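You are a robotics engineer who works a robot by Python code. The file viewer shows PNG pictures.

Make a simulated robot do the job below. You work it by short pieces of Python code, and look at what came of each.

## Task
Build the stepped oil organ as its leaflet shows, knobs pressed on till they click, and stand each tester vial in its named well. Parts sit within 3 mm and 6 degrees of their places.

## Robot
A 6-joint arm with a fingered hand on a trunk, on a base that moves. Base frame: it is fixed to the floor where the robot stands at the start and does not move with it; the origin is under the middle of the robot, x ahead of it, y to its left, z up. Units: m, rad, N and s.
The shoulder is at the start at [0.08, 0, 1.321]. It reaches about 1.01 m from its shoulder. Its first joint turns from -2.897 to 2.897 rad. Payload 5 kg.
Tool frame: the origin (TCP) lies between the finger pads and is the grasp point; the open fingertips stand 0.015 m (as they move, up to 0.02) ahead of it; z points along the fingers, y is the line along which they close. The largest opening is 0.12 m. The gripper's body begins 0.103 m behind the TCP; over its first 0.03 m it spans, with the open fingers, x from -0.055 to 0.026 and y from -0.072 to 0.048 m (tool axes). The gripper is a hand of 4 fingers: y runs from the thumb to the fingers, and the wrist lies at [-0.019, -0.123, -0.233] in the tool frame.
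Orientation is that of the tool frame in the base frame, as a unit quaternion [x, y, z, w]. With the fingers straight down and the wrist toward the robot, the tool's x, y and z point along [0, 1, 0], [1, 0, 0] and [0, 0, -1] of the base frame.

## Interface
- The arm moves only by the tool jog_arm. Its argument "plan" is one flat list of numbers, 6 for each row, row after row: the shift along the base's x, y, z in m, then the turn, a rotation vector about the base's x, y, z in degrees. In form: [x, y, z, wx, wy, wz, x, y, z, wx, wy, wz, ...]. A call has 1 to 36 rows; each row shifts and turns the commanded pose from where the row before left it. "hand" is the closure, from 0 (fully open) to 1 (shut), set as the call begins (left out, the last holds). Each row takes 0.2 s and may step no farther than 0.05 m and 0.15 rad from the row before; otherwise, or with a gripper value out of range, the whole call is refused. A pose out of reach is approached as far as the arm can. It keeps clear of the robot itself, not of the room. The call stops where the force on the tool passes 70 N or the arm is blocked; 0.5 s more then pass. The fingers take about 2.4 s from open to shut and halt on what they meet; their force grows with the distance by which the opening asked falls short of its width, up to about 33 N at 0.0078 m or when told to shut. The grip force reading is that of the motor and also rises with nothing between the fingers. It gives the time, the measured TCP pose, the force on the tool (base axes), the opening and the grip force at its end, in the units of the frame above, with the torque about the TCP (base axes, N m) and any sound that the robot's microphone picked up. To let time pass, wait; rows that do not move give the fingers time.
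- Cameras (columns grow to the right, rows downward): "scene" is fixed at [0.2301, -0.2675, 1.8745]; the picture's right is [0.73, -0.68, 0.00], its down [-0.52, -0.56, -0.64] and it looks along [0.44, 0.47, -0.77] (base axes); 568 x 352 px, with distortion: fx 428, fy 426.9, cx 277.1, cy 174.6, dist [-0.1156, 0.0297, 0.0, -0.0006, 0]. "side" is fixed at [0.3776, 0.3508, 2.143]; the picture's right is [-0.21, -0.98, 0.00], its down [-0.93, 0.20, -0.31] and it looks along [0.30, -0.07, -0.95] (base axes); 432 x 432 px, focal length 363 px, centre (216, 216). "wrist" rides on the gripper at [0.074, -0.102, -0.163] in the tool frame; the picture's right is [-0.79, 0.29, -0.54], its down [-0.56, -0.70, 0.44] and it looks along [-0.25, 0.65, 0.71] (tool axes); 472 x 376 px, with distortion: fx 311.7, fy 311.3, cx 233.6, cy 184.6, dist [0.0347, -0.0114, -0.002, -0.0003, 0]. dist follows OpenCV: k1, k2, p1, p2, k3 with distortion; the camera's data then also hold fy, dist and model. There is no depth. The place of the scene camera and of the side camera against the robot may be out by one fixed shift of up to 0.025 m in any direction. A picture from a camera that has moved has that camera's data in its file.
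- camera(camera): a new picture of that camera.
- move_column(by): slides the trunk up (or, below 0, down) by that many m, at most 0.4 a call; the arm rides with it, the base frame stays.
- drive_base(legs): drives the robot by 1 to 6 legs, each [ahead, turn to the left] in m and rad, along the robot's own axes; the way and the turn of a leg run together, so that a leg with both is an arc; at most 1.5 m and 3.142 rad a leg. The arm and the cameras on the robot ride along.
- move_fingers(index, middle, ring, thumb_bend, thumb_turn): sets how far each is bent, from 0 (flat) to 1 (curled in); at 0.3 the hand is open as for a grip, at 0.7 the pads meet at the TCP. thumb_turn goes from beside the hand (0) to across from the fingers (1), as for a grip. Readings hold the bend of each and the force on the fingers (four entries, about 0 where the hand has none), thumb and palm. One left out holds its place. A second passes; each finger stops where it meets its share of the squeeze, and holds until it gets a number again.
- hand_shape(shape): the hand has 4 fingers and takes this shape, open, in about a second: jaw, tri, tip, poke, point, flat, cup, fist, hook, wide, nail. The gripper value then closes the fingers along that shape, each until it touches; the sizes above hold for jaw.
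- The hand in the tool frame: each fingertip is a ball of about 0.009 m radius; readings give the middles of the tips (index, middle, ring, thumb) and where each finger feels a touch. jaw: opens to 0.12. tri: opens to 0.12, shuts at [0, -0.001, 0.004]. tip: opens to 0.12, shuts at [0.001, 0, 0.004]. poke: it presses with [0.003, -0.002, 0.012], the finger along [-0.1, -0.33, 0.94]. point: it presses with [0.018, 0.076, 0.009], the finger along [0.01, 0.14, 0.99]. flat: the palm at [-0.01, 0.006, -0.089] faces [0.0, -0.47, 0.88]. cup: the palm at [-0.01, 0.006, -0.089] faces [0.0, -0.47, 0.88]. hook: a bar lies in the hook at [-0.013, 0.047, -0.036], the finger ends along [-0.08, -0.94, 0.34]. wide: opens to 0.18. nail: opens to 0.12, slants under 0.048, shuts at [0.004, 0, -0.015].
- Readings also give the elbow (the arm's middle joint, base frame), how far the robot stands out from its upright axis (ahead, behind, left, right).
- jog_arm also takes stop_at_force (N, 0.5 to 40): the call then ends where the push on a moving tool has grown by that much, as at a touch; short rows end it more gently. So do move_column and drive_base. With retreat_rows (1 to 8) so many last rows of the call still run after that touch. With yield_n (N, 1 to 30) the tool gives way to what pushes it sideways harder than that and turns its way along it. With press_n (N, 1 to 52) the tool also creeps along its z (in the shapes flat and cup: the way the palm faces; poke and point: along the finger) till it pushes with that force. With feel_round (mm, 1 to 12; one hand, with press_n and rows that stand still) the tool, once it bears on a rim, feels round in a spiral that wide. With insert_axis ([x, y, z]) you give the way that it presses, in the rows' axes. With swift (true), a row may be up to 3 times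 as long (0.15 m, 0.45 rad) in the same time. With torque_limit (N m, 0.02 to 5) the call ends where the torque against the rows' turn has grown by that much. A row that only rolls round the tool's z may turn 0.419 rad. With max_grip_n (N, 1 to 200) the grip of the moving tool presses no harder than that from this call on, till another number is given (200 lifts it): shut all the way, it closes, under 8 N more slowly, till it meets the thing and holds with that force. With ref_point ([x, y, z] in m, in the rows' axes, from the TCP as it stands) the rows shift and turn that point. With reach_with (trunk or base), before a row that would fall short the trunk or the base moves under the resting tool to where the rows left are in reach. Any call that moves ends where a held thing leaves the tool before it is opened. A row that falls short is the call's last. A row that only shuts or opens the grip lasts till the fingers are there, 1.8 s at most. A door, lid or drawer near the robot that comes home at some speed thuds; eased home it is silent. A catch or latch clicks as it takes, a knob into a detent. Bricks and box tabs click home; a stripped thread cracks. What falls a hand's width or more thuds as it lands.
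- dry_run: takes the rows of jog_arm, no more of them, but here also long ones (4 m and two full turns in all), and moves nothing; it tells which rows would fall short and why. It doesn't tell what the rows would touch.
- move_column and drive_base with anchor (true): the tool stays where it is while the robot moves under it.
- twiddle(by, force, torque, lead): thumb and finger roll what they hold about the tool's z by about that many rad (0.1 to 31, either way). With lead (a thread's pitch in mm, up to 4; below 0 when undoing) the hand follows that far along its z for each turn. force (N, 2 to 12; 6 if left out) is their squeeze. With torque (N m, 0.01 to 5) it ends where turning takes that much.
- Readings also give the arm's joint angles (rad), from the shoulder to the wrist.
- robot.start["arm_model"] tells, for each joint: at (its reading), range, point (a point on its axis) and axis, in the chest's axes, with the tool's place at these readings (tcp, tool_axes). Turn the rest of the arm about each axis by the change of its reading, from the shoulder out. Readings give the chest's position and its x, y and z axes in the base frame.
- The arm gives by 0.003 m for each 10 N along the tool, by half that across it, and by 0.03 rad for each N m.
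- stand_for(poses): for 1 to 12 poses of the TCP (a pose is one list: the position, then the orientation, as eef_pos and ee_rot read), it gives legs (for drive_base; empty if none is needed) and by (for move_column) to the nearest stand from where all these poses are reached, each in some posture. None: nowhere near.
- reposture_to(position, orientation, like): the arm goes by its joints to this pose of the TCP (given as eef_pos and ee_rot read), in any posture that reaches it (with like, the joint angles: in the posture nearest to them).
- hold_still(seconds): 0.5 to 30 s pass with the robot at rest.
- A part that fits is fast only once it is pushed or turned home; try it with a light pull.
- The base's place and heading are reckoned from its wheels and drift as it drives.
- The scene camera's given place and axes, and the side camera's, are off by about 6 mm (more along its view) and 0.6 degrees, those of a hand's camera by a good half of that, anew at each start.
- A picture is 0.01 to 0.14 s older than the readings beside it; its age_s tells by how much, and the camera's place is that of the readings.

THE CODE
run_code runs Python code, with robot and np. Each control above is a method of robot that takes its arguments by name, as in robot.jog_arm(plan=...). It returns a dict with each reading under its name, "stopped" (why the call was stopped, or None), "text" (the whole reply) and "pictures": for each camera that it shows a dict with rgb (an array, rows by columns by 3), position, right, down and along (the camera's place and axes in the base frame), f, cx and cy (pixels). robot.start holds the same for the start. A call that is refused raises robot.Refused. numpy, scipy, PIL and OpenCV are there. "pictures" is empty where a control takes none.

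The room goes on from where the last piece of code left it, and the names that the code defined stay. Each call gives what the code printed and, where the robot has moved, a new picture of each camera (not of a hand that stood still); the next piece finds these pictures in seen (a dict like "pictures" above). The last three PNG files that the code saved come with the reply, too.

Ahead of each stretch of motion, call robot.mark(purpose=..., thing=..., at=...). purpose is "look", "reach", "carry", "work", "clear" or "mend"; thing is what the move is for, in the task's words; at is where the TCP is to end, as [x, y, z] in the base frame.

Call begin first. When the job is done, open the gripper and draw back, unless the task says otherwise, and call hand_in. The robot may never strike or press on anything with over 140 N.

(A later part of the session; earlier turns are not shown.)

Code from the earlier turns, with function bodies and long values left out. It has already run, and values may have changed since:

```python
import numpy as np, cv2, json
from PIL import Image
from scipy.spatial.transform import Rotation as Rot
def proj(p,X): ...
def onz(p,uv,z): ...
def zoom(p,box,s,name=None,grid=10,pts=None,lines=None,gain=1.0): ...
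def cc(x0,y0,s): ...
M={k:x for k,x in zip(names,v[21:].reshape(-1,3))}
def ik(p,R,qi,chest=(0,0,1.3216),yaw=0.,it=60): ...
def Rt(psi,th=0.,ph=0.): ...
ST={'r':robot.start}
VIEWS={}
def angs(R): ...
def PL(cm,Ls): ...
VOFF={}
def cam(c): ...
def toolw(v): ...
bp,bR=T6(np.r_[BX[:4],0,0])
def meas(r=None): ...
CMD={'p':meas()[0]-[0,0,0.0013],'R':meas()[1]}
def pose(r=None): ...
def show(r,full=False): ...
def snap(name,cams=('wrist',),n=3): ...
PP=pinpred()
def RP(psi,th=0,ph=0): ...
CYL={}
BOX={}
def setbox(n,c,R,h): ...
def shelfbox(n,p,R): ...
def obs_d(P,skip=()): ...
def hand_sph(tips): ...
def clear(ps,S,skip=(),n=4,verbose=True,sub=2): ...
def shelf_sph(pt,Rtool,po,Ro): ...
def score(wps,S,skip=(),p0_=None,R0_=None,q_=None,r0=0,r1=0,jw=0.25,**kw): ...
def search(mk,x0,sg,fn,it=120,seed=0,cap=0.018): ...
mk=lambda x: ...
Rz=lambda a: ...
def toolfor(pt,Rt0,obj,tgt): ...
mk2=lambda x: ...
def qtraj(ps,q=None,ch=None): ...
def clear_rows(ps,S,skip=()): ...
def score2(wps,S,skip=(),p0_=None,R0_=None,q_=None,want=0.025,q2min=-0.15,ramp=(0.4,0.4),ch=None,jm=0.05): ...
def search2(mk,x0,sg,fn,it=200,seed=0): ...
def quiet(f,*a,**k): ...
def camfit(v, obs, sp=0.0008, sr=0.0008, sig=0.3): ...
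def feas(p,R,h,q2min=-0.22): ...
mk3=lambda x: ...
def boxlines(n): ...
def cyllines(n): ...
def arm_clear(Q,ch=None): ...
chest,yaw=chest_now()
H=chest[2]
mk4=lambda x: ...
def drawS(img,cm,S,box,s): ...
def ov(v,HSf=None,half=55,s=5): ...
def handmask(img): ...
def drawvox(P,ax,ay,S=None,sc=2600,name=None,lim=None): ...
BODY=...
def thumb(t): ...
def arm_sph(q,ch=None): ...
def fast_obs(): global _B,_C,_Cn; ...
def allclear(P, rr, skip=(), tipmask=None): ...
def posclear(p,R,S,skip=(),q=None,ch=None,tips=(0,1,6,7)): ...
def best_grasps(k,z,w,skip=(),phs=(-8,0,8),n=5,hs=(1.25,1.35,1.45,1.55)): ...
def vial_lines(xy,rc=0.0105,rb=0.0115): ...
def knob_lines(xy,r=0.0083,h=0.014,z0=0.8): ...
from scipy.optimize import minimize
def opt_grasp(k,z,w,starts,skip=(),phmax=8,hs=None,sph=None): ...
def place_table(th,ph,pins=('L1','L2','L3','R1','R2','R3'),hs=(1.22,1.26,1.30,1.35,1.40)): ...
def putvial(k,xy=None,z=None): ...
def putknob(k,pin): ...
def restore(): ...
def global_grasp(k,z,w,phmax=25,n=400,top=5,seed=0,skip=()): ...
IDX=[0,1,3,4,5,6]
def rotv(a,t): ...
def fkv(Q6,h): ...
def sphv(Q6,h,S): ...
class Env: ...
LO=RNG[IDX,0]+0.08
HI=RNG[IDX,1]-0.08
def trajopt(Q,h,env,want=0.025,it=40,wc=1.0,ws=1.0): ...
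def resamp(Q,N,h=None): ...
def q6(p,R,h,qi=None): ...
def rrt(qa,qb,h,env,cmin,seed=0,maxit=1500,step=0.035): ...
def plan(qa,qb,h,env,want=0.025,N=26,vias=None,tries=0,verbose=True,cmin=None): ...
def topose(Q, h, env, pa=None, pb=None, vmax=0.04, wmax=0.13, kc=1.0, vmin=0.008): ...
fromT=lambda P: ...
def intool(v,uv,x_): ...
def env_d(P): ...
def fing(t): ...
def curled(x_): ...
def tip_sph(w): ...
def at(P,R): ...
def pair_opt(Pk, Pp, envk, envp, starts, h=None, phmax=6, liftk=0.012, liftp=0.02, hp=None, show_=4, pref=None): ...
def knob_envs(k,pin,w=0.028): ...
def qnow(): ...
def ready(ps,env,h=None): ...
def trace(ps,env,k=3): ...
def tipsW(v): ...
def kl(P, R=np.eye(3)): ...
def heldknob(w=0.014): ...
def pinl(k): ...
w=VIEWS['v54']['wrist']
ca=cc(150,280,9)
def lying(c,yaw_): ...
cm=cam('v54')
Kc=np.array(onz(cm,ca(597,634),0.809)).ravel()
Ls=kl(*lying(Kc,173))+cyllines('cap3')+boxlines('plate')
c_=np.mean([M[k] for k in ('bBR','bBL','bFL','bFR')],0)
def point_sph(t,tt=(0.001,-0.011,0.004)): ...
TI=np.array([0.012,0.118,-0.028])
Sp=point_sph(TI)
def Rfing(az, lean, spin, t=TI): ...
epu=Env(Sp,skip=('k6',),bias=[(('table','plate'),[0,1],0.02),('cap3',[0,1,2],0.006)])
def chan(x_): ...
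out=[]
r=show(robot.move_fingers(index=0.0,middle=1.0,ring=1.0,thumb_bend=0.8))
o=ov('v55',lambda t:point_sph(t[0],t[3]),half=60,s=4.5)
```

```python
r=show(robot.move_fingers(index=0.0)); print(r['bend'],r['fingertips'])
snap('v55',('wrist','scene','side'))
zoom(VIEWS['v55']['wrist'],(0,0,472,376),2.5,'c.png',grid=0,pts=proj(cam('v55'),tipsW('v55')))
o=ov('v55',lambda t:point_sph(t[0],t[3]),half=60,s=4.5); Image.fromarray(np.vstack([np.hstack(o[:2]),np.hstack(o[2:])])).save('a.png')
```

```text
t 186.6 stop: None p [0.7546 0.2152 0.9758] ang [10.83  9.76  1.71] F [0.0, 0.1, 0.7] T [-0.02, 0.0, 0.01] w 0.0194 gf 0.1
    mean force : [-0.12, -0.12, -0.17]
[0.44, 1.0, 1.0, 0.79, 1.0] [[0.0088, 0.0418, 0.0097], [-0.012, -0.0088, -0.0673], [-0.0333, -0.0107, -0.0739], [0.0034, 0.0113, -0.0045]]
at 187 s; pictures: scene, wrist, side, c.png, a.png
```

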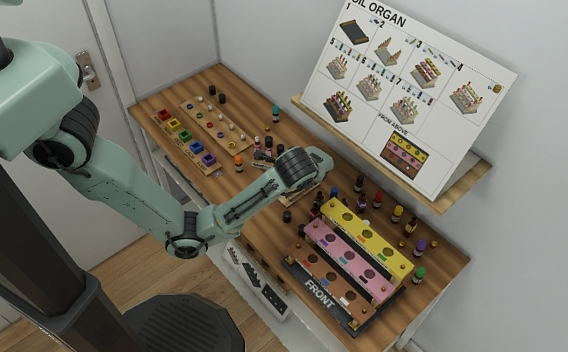

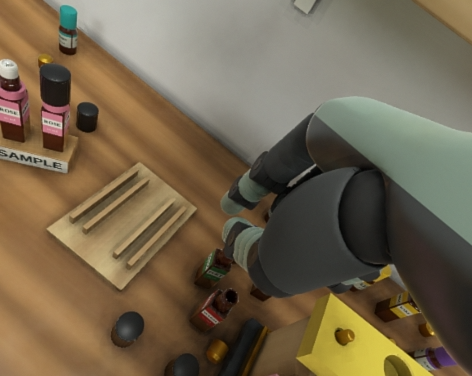

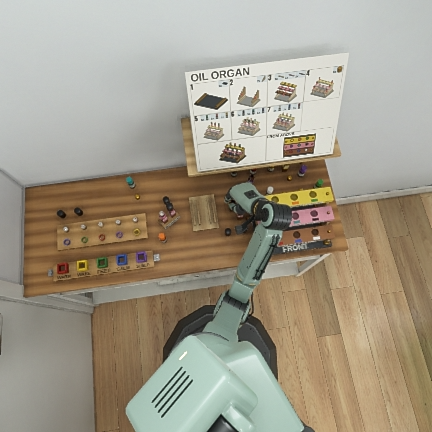

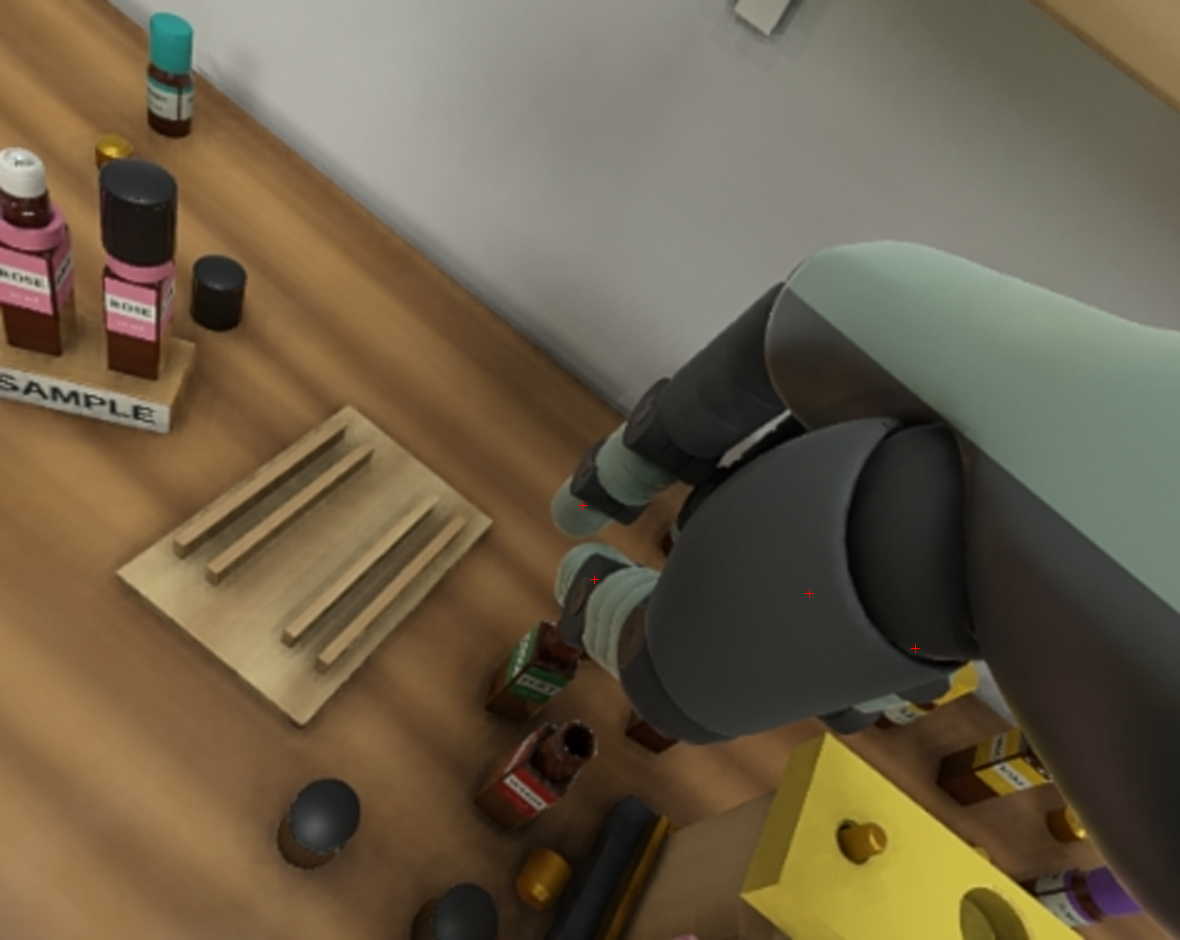

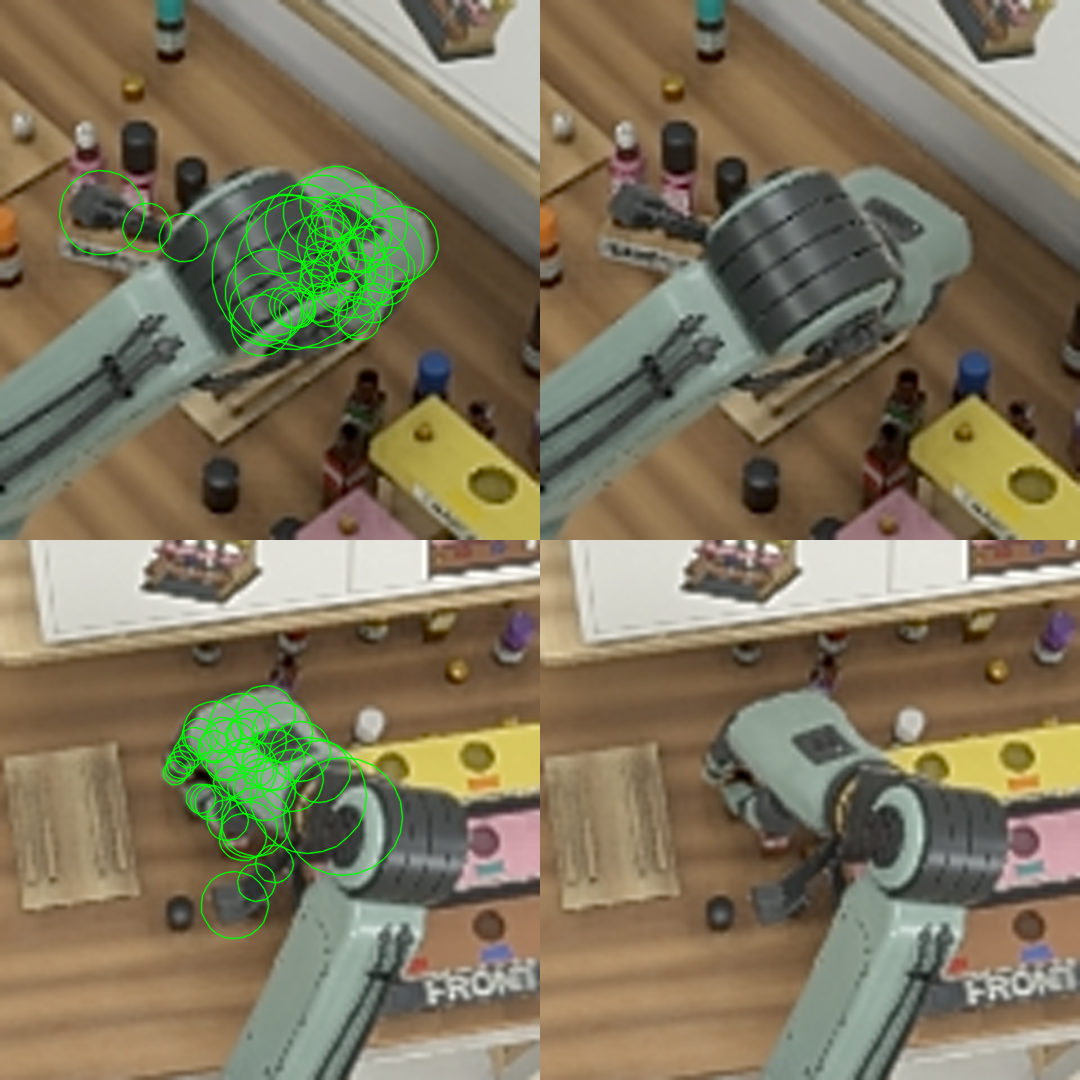

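```python
r=show(robot.move_fingers(index=0.0,thumb_bend=0.65)); print(r['bend'],r['fingertips'])
snap('v55',('wrist','scene','side'))
zoom(VIEWS['v55']['wrist'],(0,0,472,376),2.5,'c.png',grid=0,pts=proj(cam('v55'),tipsW('v55')))
o=ov('v55',lambda t:point_sph(t[0],t[3]),half=60,s=4.5); Image.fromarray(np.vstack([np.hstack(o[:2]),np.hstack(o[2:])])).save('a.png')
```

```text
t 187.9 stop: None p [0.7546 0.2152 0.9758] ang [10.83  9.76  1.71] F [-0.3, -0.6, 0.3] T [0.02, -0.05, 0.0] w 0.052 gf 0.1
    mean force : [0.04, 0.0, 0.03]
[0.39, 1.0, 1.0, 0.66, 1.0] [[0.0096, 0.0487, 0.0094], [-0.0118, -0.008, -0.0687], [-0.0333, -0.0107, -0.0739], [-0.0024, -0.0174, 0.0025]]
at 188 s; pictures: scene, wrist, side, c.png, a.png
```

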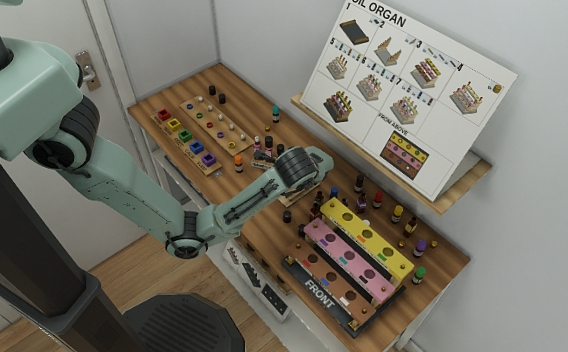

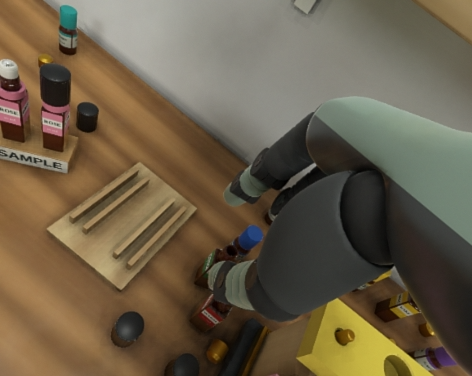

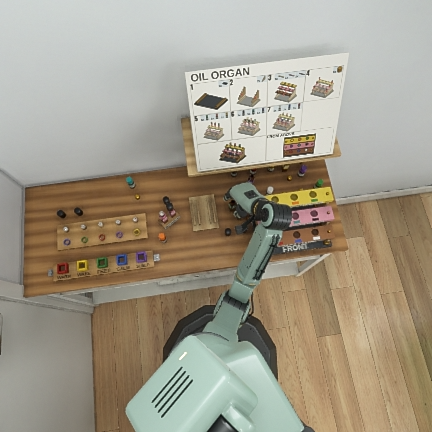

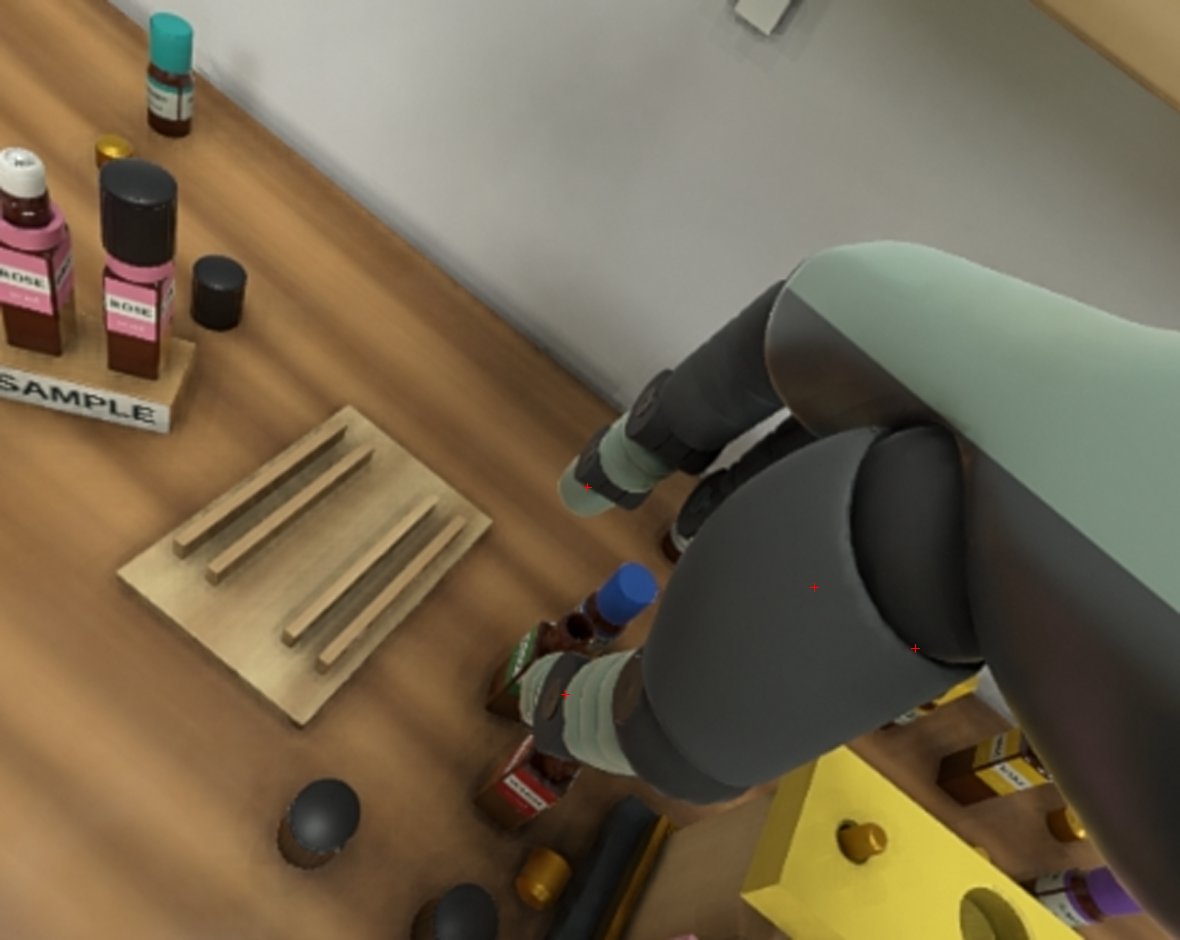

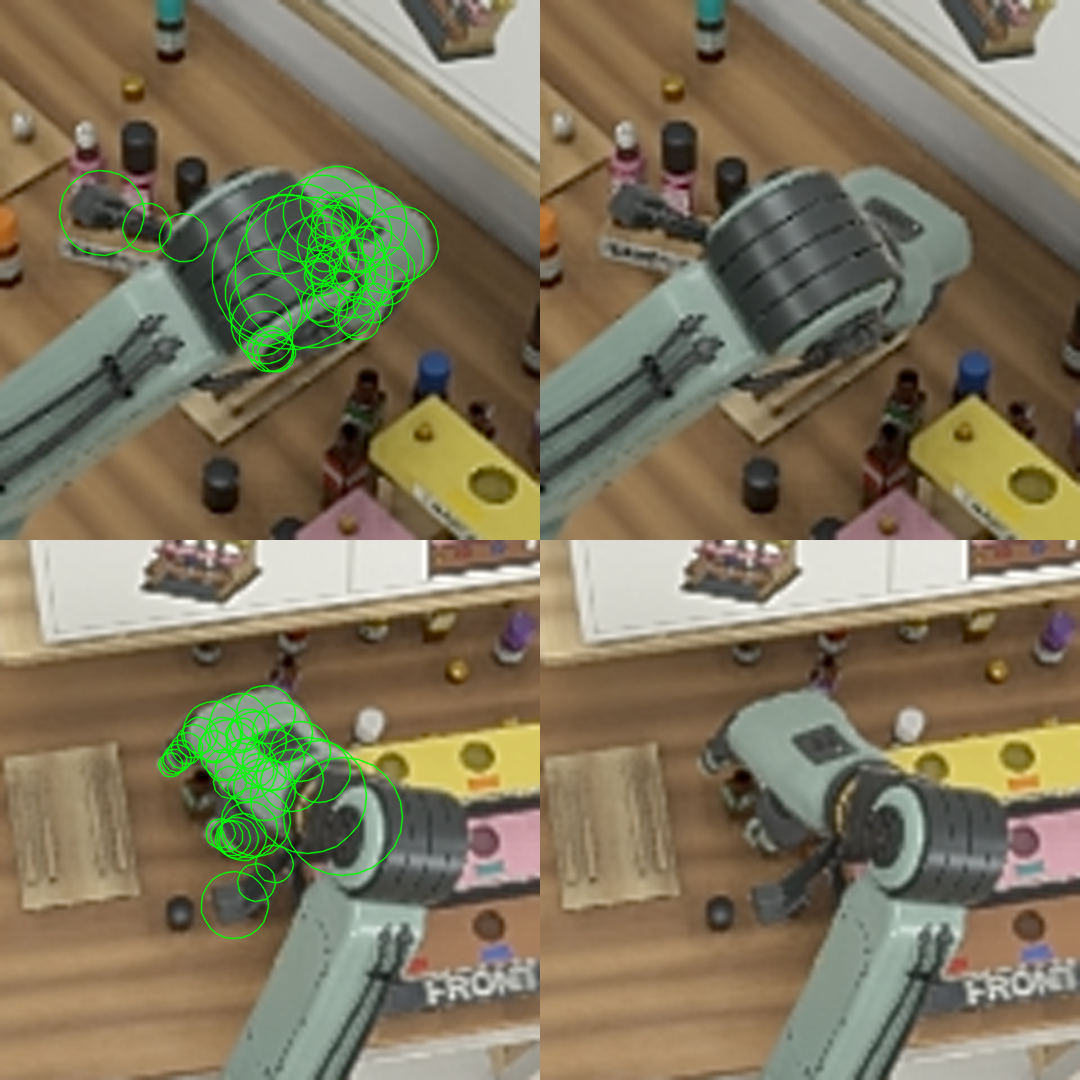

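```python
print(ST['r']['text'])
```

```text
time_s: 187.9
eef_pos: [0.754, 0.2152, 0.9761]
ee_rot: [0.637, 0.766, 0.066, -0.055]
ft_force: [-0.3, -0.6, 0.3]
mean force: [0.04, 0.0, 0.03]
wrist_torque: [0.02, -0.05, 0.0]
gripper_width: 0.052
gripper_force: 0.1
shape: fingers
bend: [0.39, 1.0, 1.0, 0.66, 1.0]
finger forces: [0.1, 0.1, 0.0, 0.1, 0.0, 0.1]
fingertips: [[0.0096, 0.0487, 0.0094], [-0.0118, -0.008, -0.0687], [-0.0333, -0.0107, -0.0739], [-0.0024, -0.0174, 0.0025]]
joint angles: [0.995, 0.311, 0.0, 2.08, 0.637, -1.927, -0.421]
elbow: [0.4327, 0.2958, 0.9753]
trunk travel left (down, up): [-0.631, 0.209]
robot x, y, heading: [0.2326, 0.3711, 0.329]
stands out: [0.508, 0.296, 0.338, 0.409]
chest position: [0.2322, 0.3669, 1.3517]
chest axes: [[0.946, 0.3242, 0.0], [-0.3242, 0.946, 0.0001], [0.0001, -0.0001, 1.0]]
at 188 s; pictures: none, as the robot has not moved
```

```python
def opt_push(TI_,S_,xs=(0.780,0.765,0.745,0.723,0.70,0.68),starts=((157,25,-110),(170,30,-75)),env=None):
    env=env or Env(S_,skip=('k6',),bias=[(('table','plate'),[0,1],0.02),('cap3',[0,1,2],0.008)]); res=[]
    for x_ in xs:
        best=None
        for s in starts:
            st={}
            def f(x):
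                R=Rfing(*x,t=TI_); p=chan(x_)-R@TI_
                if 'q' not in st: st['q']=feas(p,R,H)[1]
                q,e=ik(p,R,st['q'],chest,yaw,it=15); q=q[IDX]; st['Q']=q[None]
                return -env.D(q[None],H)[0].min()*1000+e*3000+(np.maximum(LO-q,0)+np.maximum(q-HI,0)).sum()*200+0.002*abs(x[2]+100)
            x0=np.array(s,float); r=minimize(f,x0,method='Nelder-Mead',options=dict(maxfev=120,initial_simplex=np.r_[[x0],x0+np.diag([10,5,12.])])); f(r.x)
            if best is None or r.fun<best[0]: best=(r.fun,r.x,env.rep(st['Q'],H,3))
        print(x_,round(-best[0],1),np.round(best[1]),best[2]); res.append(best[1])
    return res
t_=np.array([0.018,0.075,0.0]); print('point'); opt_push(t_,point_sph(t_,(0.0,-0.01,-0.03)),xs=(0.78,0.745))
print('flat'); opt_push(TI,point_sph(TI,(0,-0.017,0.003)));
```

```text
point
0.78 7.6 [ 164.   18. -105.] [(7.6, 'pink', 0, 27), (7.6, 'sqR', 0, 4), (7.6, 'cap3', 0, 18)]
0.745 8.2 [112.  12. -83.] [(8.2, 'cap3', 0, 3), (8.4, 'pink', 0, 23), (12.6, 'plate', 0, 2)]
flat
0.78 8.9 [ 166.   45. -110.] [(8.9, 'sqR', 0, 3), (8.9, 'cap3', 0, 22), (8.9, 'pink', 0, 31)]
0.765 10.9 [ 158.   34. -120.] [(10.9, 'cap3', 0, 3), (10.9, 'sqR', 0, 2), (10.9, 'pink', 0, 31)]
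0.745 8.6 [ 137.   13. -145.] [(8.7, 'cap3', 0, 3), (8.8, 'pink', 0, 31), (9.9, 'sqR', 0, 13)]
0.723 7.6 [ 173.   33. -142.] [(7.7, 'cap3', 0, 3), (7.7, 'brown', 0, 6), (8.3, 'pink', 0, 31)]
0.7 13.1 [ 139.   28. -100.] [(13.1, 'slotL', 0, 0), (13.8, 'plate', 0, 2), (16.4, 'cap3', 0, 3)]
0.68 13.1 [ 115.   32. -100.] [(13.1, 'slotL', 0, 0), (16.1, 'plate', 0, 2), (17.6, 'table', 0, 2)]
at 188 s; pictures: none, as the robot has not moved
```

```python
r=show(robot.hand_shape(shape='point')); print(r['bend'],r['fingertips'])
snap('v55',('wrist','scene','side'))
zoom(VIEWS['v55']['wrist'],(0,0,472,376),2.5,'c.png',grid=0,pts=proj(cam('v55'),tipsW('v55')))
o=ov('v55',lambda t:point_sph(t[0],t[3]),half=60,s=4.5); Image.fromarray(np.vstack([np.hstack(o[:2]),np.hstack(o[2:])])).save('a.png')
```

```text
t 189.5 stop: None p [0.7546 0.2151 0.976 ] ang [10.82  9.73  1.72] F [-0.4, -0.6, -0.1] T [0.0, 0.0, 0.0] w 0.0 gf 0.1
[0.27, 0.96, 0.97, 1.0, 0.58] [[0.0177, 0.0767, -0.0016], [-0.0133, -0.0095, -0.0621], [-0.0322, -0.0111, -0.0707], [0.0232, 0.0388, -0.032]]
at 189 s; pictures: scene, wrist, side, c.png, a.png
```

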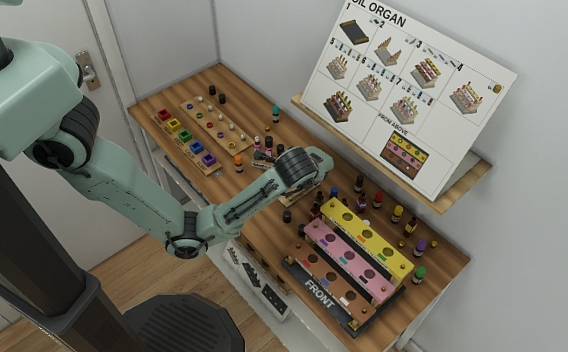

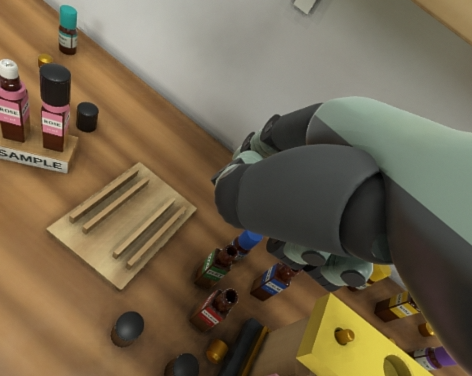

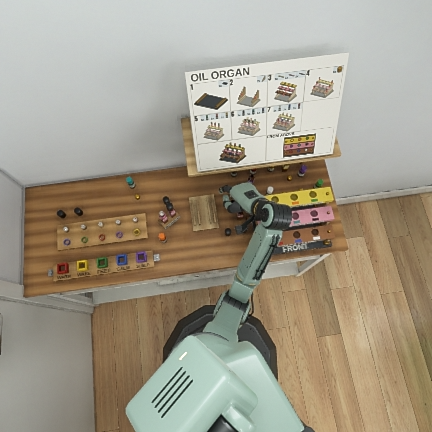

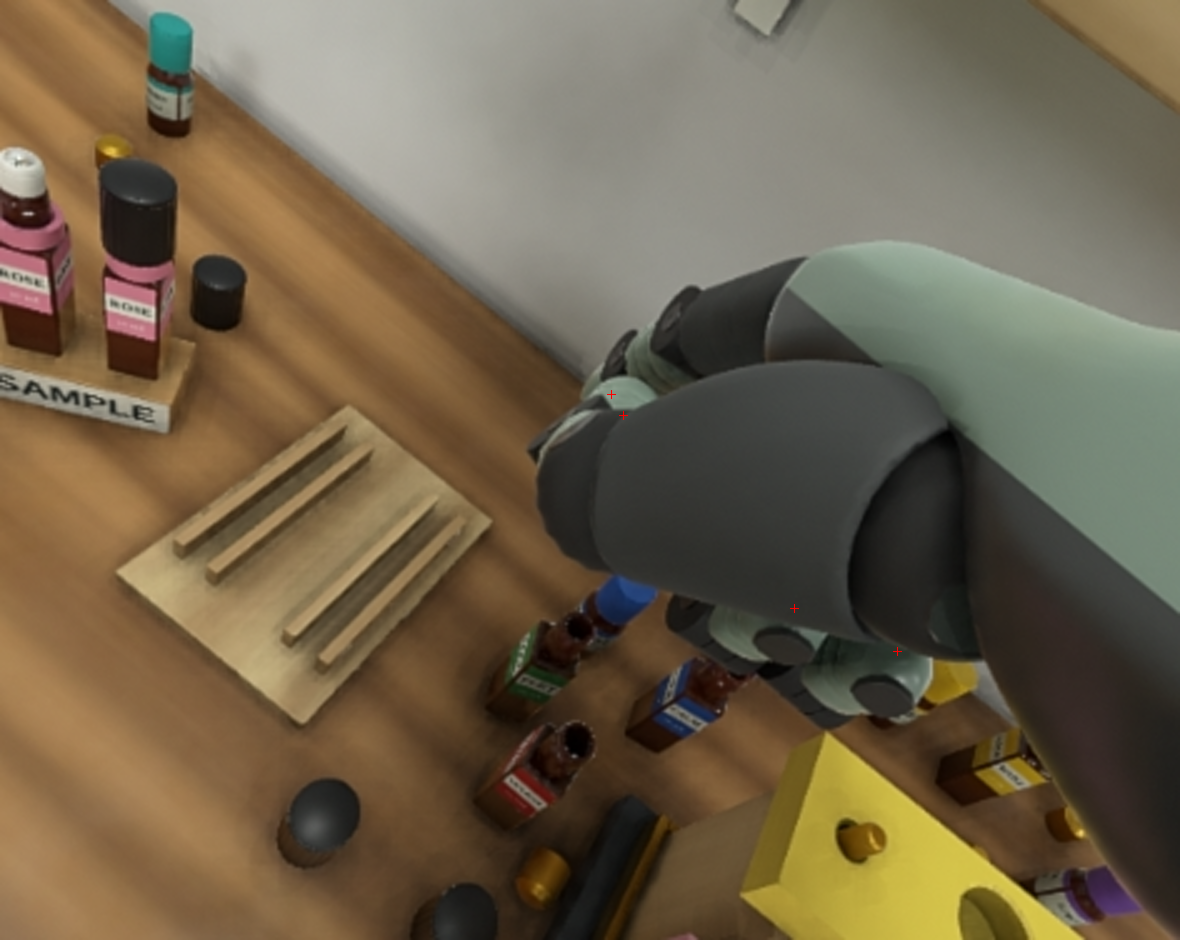

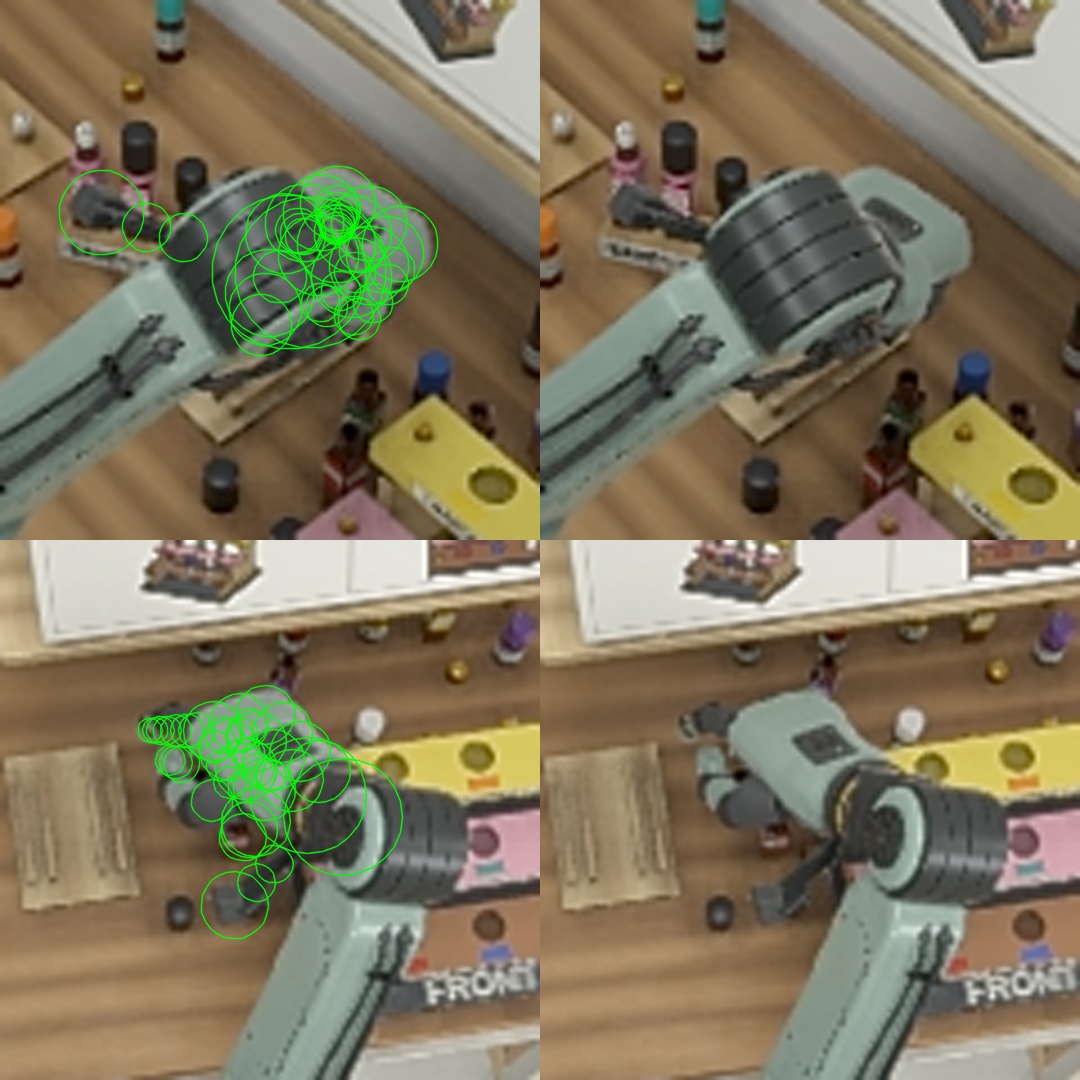

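```python
c=cc(0,0,2.5)
for nm,pt,x_ in (('midPIP',(688,612),-0.003),('midDIP',(785,645),-0.003),('ringPIP',(820,708),-0.023),('ringDIP',(880,692),-0.023),('idxPIP',(676,318),0.024),('idxDIP',(620,355),0.026)):
    print(nm,intool('v55',c(*pt),x_))
zoom(VIEWS['v55']['wrist'],(220,100,400,300),5.5,'a.png',gain=1.8)
```

```text
midPIP [-0.003  -0.0092 -0.0416]
midDIP [-0.003  -0.0278 -0.0729]
ringPIP [-0.023  -0.0259 -0.0615]
ringDIP [-0.023  -0.0262 -0.0752]
idxPIP [ 0.024   0.0685 -0.0443]
idxDIP [ 0.026   0.073  -0.0191]
at 189 s; pictures: a.png
```

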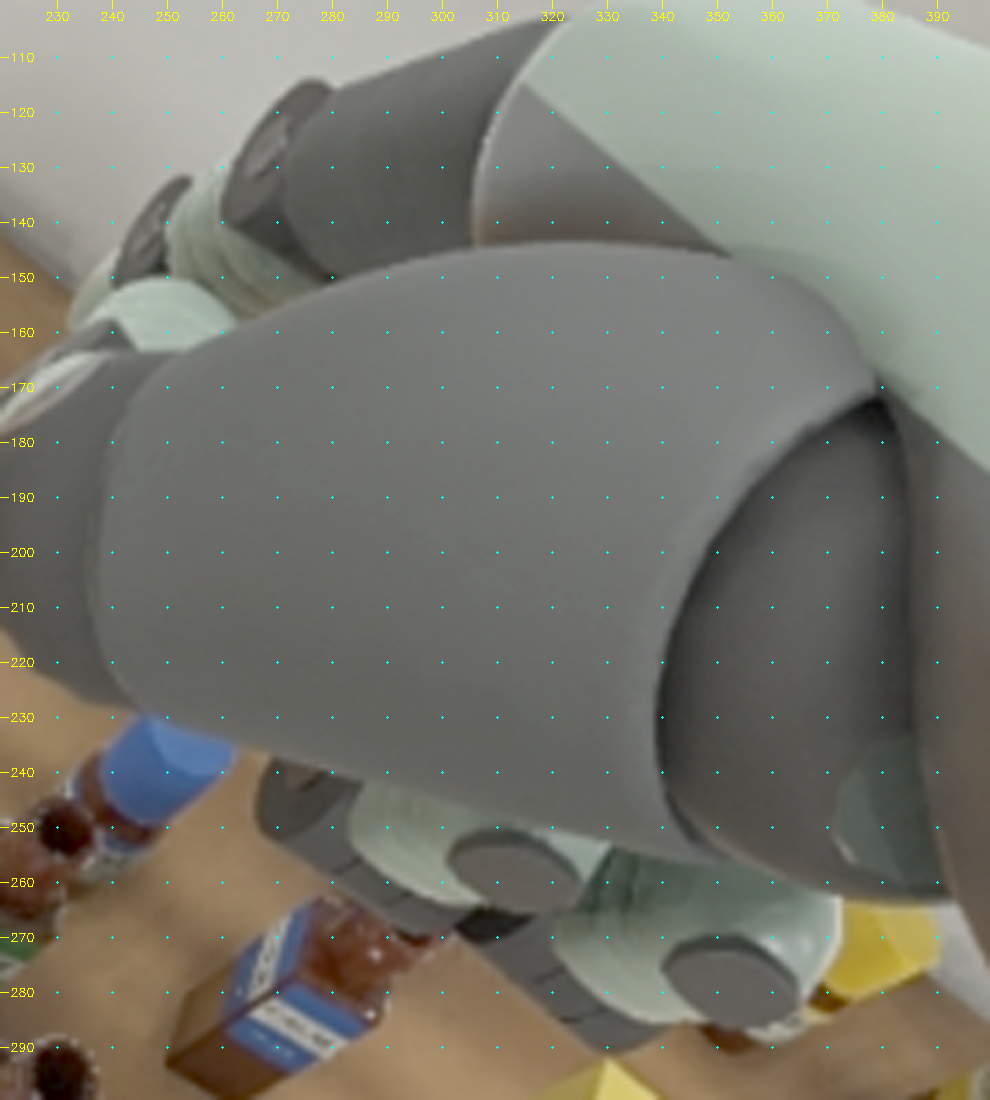

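```python
def curled2(x_):
    dz=-0.008 if x_<-0.02 else 0
    return [np.r_[x_,0.026,-0.035+dz,0.0125],np.r_[x_,0.011,-0.035+dz,0.0115],np.r_[x_,-0.004,-0.038+dz,0.012],np.r_[x_,-0.009,-0.06+dz,0.011],np.r_[x_,0.032,-0.058,0.013]]
def chain(J,rs):
    J=np.array(J); o=[]
    for i in range(len(J)-1): o+=[np.r_[J[i],rs[i]],np.r_[(J[i]+J[i+1])/2,(rs[i]+rs[i+1])/2]]
    return o
TP=np.array([0.0177,0.0767,-0.0016])
idxP=chain([TP,[0.016,0.073,-0.019],[0.013,0.0675,-0.044],[0.008,0.038,-0.08]],[0.0092,0.0105,0.0115,0.013])
thT=chain([[0.0232,0.0388,-0.032],[0.022,0.016,-0.028],[0.016,-0.014,-0.045],[0.003,-0.042,-0.088]],[0.011,0.013,0.017,0.022])
thO=chain([[0,-0.0696,0.0035],[0,-0.064,-0.019],[0.002,-0.048,-0.052],[0.003,-0.042,-0.088]],[0.011,0.013,0.017,0.022])
rest=curled2(-0.013)+curled2(-0.034)+BODY
for nm,th_ in (('tucked',thT),('open',thO)):
    print(nm); res=opt_push(TP,np.array(idxP+th_+rest),starts=((164,18,-105),(130,15,-80),(180,30,-130)))
```

```text
tucked
0.78 3.1 [ 170.   55. -171.] [(3.3, 'sqR', 0, 12), (3.3, 'plate', 0, 2), (3.4, 'cap3', 0, 5)]
0.765 5.2 [127.  26. -55.] [(5.3, 'cap3', 0, 12), (5.3, 'sqR', 0, 6), (5.3, 'pink', 0, 22)]
0.745 10.4 [117.  17. -80.] [(10.4, 'plate', 0, 2), (10.4, 'cap3', 0, 6), (10.4, 'sqR', 0, 6)]
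0.723 8.7 [141.  13. -92.] [(8.7, 'plate', 0, 2), (8.7, 'cap3', 0, 3), (8.8, 'pink', 0, 26)]
0.7 12.6 [ 119.   28. -192.] [(12.8, 'plate', 0, 2), (13.1, 'slotL', 0, 0), (15.0, 'table', 0, 2)]
0.68 13.1 [108.  36. -99.] [(13.1, 'slotL', 0, 0), (13.1, 'plate', 0, 2), (13.2, 'cap4', 0, 9)]
open
0.78 8.9 [146.  19. -89.] [(9.0, 'plate', 0, 2), (9.0, 'sqR', 0, 5), (9.0, 'pink', 0, 22)]
0.765 10.0 [129.  18. -81.] [(10.0, 'plate', 0, 2), (10.0, 'sqR', 0, 5), (10.0, 'cap3', 0, 12)]
0.745 11.8 [ 98.  21. -62.] [(11.9, 'plate', 0, 2), (11.9, 'cap3', 0, 3), (11.9, 'sqR', 0, 4)]
0.723 8.7 [141.  13. -92.] [(8.7, 'plate', 0, 2), (8.7, 'cap3', 0, 3), (8.8, 'pink', 0, 26)]
0.7 11.9 [ 117.   30. -161.] [(12.0, 'plate', 0, 2), (12.0, 'cap4', 0, 17), (12.0, 'sqG', 0, 6)]
0.68 13.0 [ 75.  32. -57.] [(13.1, 'slotL', 0, 0), (13.1, 'plate', 0, 2), (13.2, 'table', 0, 6)]
at 189 s; pictures: none, as the robot has not moved
```

```python
TO=np.array([0.0,0.0665,0.004])
idxO=chain([TO,[0.001,0.067,-0.013],[0.003,0.0657,-0.036],[0.007,0.036,-0.08]],[0.0092,0.0105,0.0115,0.013])
def curled3(x_):
    dz=-0.008 if x_<-0.02 else 0
    return [np.r_[x_,0.032,-0.033+dz,0.0125],np.r_[x_,0.018,-0.031+dz,0.0115],np.r_[x_,0.004,-0.031+dz,0.012],np.r_[x_,-0.005,-0.05+dz,0.011],np.r_[x_,0.035,-0.057,0.013]]
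SO=np.array(idxO+thO+curled3(-0.013)+curled3(-0.034)+BODY)
res=opt_push(TO,SO,starts=((150,20,-90),(130,15,-80),(170,30,-120)))
```

```text
0.78 4.6 [135.  20. -74.] [(4.7, 'rack', 0, 6), (4.7, 'pink', 0, 22), (4.7, 'sqRn', 0, 5)]
0.765 8.0 [113.  14. -79.] [(8.0, 'plate', 0, 2), (8.0, 'sqR', 0, 5), (8.1, 'cap3', 0, 12)]
0.745 8.8 [ 75.  18. -78.] [(8.9, 'plate', 0, 2), (8.9, 'cap3', 0, 12), (8.9, 'sqR', 0, 5)]
0.723 7.7 [104.  12. -92.] [(7.7, 'plate', 0, 2), (7.7, 'cap3', 0, 3), (8.0, 'slotL', 0, 3)]
0.7 9.3 [ 114.   23. -136.] [(9.3, 'plate', 0, 2), (9.3, 'rails', 0, 6), (9.5, 'cap4', 0, 19)]
0.68 11.4 [ 73.  33. -36.] [(11.5, 'plate', 0, 2), (11.5, 'cap3', 0, 4), (12.0, 'brown', 0, 17)]
at 189 s; pictures: none, as the robot has not moved
```

```python
r=show(robot.move_fingers(thumb_bend=0.33,thumb_turn=1.0)); print(r['bend'],r['fingertips'])
snap('v55',('wrist',))
zoom(VIEWS['v55']['wrist'],(0,0,472,376),2.5,'c.png',grid=0,pts=proj(cam('v55'),tipsW('v55')))
```

```text
t 190.8 stop: None p [0.7546 0.2152 0.9758] ang [10.84  9.76  1.71] F [-0.4, 0.1, 0.0] T [-0.04, -0.02, 0.0] w 0.094 gf 0.2
    mean force : [-0.13, -0.23, -0.04]
[0.28, 1.0, 1.0, 0.35, 0.98] [[0.0181, 0.0747, -0.0001], [-0.0129, -0.0087, -0.068], [-0.0327, -0.0121, -0.0741], [0.0055, -0.033, 0.0072]]
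at 191 s; pictures: scene, wrist, side, c.png
```

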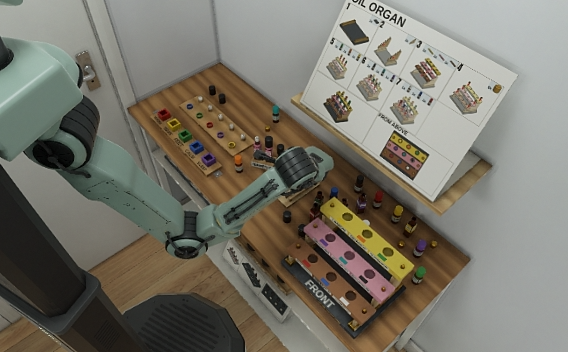

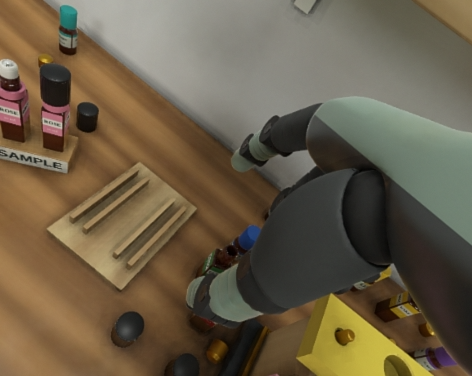

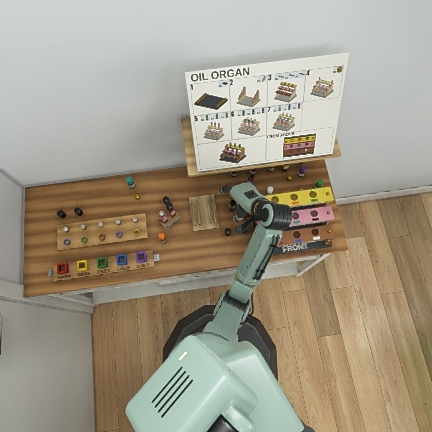

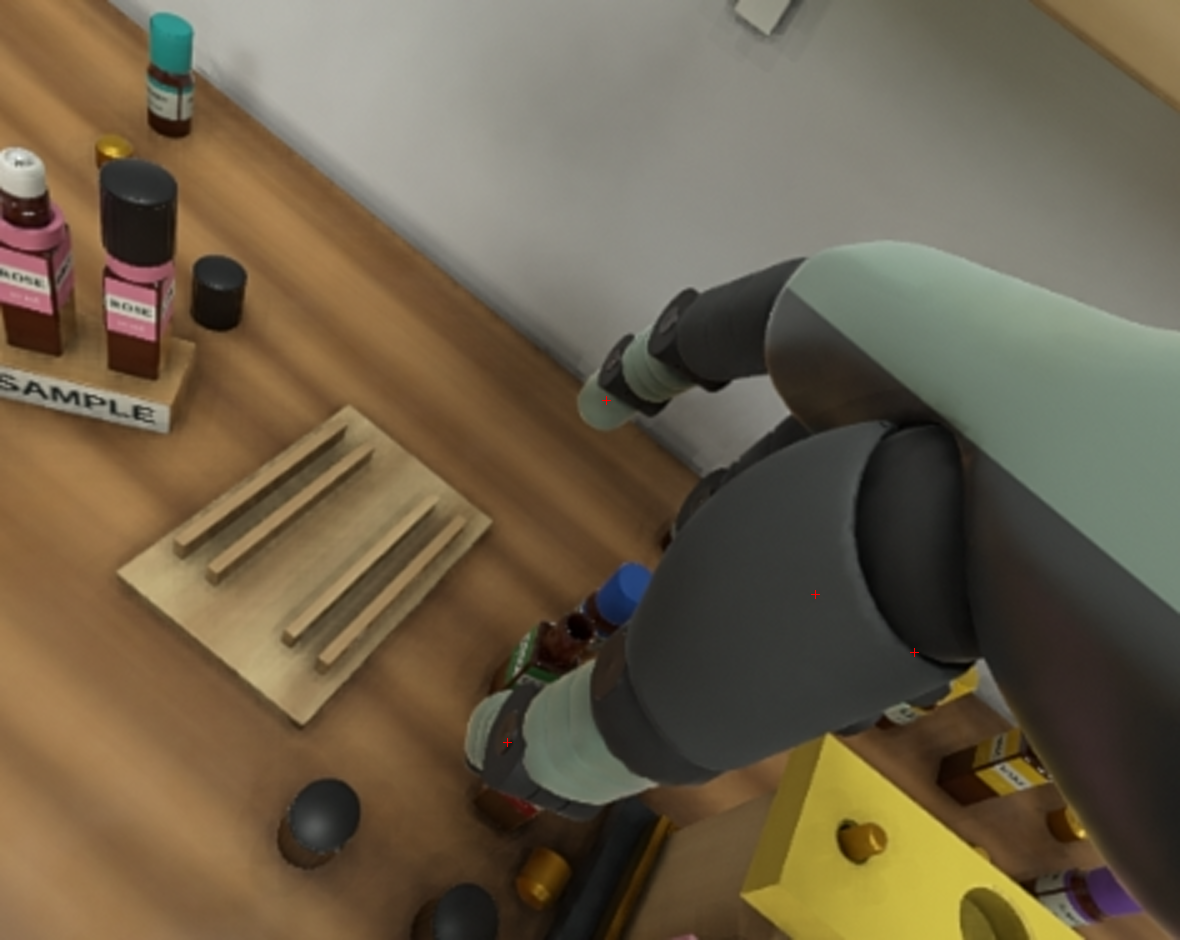

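```python
tp=np.array(ST['r']['fingertips']); TP=tp[0]
idxP=chain([TP,[0.0165,0.072,-0.018],[0.013,0.067,-0.043],[0.008,0.038,-0.08]],[0.0092,0.0105,0.0115,0.013])
thH=chain([tp[3],[0.005,-0.040,-0.017],[0.004,-0.038,-0.052],[0.003,-0.042,-0.088]],[0.011,0.013,0.017,0.022])
SP=np.array(idxP+thH+rest)
epu=Env(SP,skip=('k6',),bias=[('table',[0,1,2],0.02),('plate',[0,1],0.008),('cap3',[0,1,2],0.006)])
res=opt_push(TP,SP,starts=((146,19,-89),(130,15,-80),(170,25,-110)),env=epu)
```

```text
0.78 9.0 [145.  20. -87.] [(9.0, 'plate', 0, 2), (9.0, 'sqR', 0, 5), (9.0, 'pink', 0, 22)]
0.765 10.3 [ 124.   25. -123.] [(10.4, 'plate', 0, 2), (10.4, 'sqR', 0, 5), (10.4, 'cap4', 0, 17)]
0.745 9.5 [ 130.   19. -103.] [(9.5, 'plate', 0, 2), (9.5, 'cap3', 0, 3), (9.6, 'cap4', 0, 6)]
0.723 8.7 [152.  21. -83.] [(8.7, 'cap3', 0, 0), (8.7, 'plate', 0, 2), (9.1, 'slotL', 0, 3)]
0.7 10.9 [106.  17. -62.] [(11.0, 'plate', 0, 2), (11.1, 'cap3', 0, 3), (11.1, 'table', 0, 6)]
0.68 11.2 [ 73.  22. -57.] [(11.3, 'plate', 0, 0), (13.1, 'slotL', 0, 0), (16.2, 'table', 0, 6)]
at 191 s; pictures: none, as the robot has not moved
```

```python
RPu=Rfing(143,20,-88,t=TP); print(angs(RPu))
def fp(P,R=None): R=RPu if R is None else R; return np.array(P)-R@TP,R
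st0=np.array([0.781,0.1505,0.8118])
stroke=[fp([x_,0.1505+(0.781-x_)*0.04,0.8118]) for x_ in np.arange(0.781,0.69,-0.01)]
Qs=np.array([q6(p,R,H) for p,R in stroke]); print(np.round(epu.D(Qs,H)[0].min((0,2))*1000,1),epu.rep(Qs,H))
ea=Env(SP,bias=[('table',[0,1,2],0.02),('plate',[0,1],0.008),('k6',[0,1,2,3],0.008)])
Qa=plan(qnow(),Qs[0],H,ea,want=0.02,vias=[[q6(*fp([0.74,0.19,0.93],Rfing(120,25,-70,t=TP)),H),q6(*fp([0.765,0.155,0.86]),H)]])
ps=topose(Qa,H,ea,pose(),stroke[0],kc=1.0); ok=ready(ps,ea)
Qq,_=qtraj(ps); d=ea.D(Qq[:,IDX],H)[0].min((0,2))
for i,(p,R) in enumerate(ps): print(i,np.round(p+R@TP,3),angs(R),round(d[i]*1000))
```

```text
[-86.28   8.89 -12.32]
[ 6.3  6.5 -0.1 -4.5 -4.1  0.9  8.   9.7  9.4  3.7] [(-4.5, 'cap4', 3, 6), (3.7, 'brown', 9, 4), (6.3, 'sqRn', 0, 5), (6.8, 'cap3', 5, 3), (7.0, 'sqR', 0, 5)]
   init 4 cost 0.3878 min 6.3
   [(6.3, 'sqRn', 99, 5), (7.0, 'sqR', 99, 5), (8.5, 'rails', 99, 6), (8.7, 'rack', 99, 6), (9.4, 'k6', 99, 1)]
rows 25 ik 0.0000 dry True [(5.6, 'sqRn', 99, 5), (6.4, 'sqR', 99, 5), (7.3, 'rails', 99, 6), (8.1, 'k6', 99, 1)]
0 [0.826 0.241 0.977] [7.17 9.36 0.13] 47
1 [0.828 0.234 0.968] [ 1.57  8.73 -2.25] 50
2 [0.829 0.226 0.958] [-5.46  7.58 -4.79] 47
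3 [0.828 0.217 0.949] [-12.47   6.12  -6.79] 42
4 [0.826 0.209 0.941] [-19.48   4.44  -8.18] 37
5 [0.821 0.2   0.934] [-26.48   2.67  -8.96] 34
6 [0.815 0.192 0.928] [-33.48   0.92  -9.1 ] 32
7 [0.808 0.184 0.924] [-40.49  -0.68  -8.64] 31
8 [0.799 0.177 0.92 ] [-47.52  -2.02  -7.61] 29
9 [0.789 0.171 0.916] [-54.54  -2.95  -6.07] 24
10 [0.779 0.166 0.913] [-61.53  -3.36  -4.16] 21
11 [0.768 0.162 0.91 ] [-68.43  -3.09  -2.07] 19
12 [0.758 0.16  0.905] [-75.17  -1.97  -0.19] 20
13 [0.751 0.158 0.896] [-81.65   0.31   0.76] 20
14 [0.754 0.154 0.885] [-85.78   3.54  -0.37] 17
15 [0.762 0.149 0.876] [-87.01   5.85  -2.34] 16
16 [0.766 0.147 0.867] [-87.39   7.07  -4.18] 15
17 [0.77  0.147 0.86 ] [-87.49   7.74  -5.6 ] 14
18 [0.772 0.147 0.853] [-87.47   8.19  -6.83] 13
19 [0.775 0.147 0.846] [-87.33   8.48  -7.96] 13
20 [0.777 0.148 0.838] [-87.1    8.64  -9.06] 12
21 [0.778 0.148 0.83 ] [-86.83   8.74 -10.12] 9
22 [0.78  0.149 0.822] [-86.58   8.8  -11.07] 6
23 [0.78  0.15  0.816] [-86.39   8.86 -11.84] 6
24 [0.781 0.151 0.812] [-86.28   8.89 -12.32] 6
at 191 s; pictures: scene, wrist, side
```

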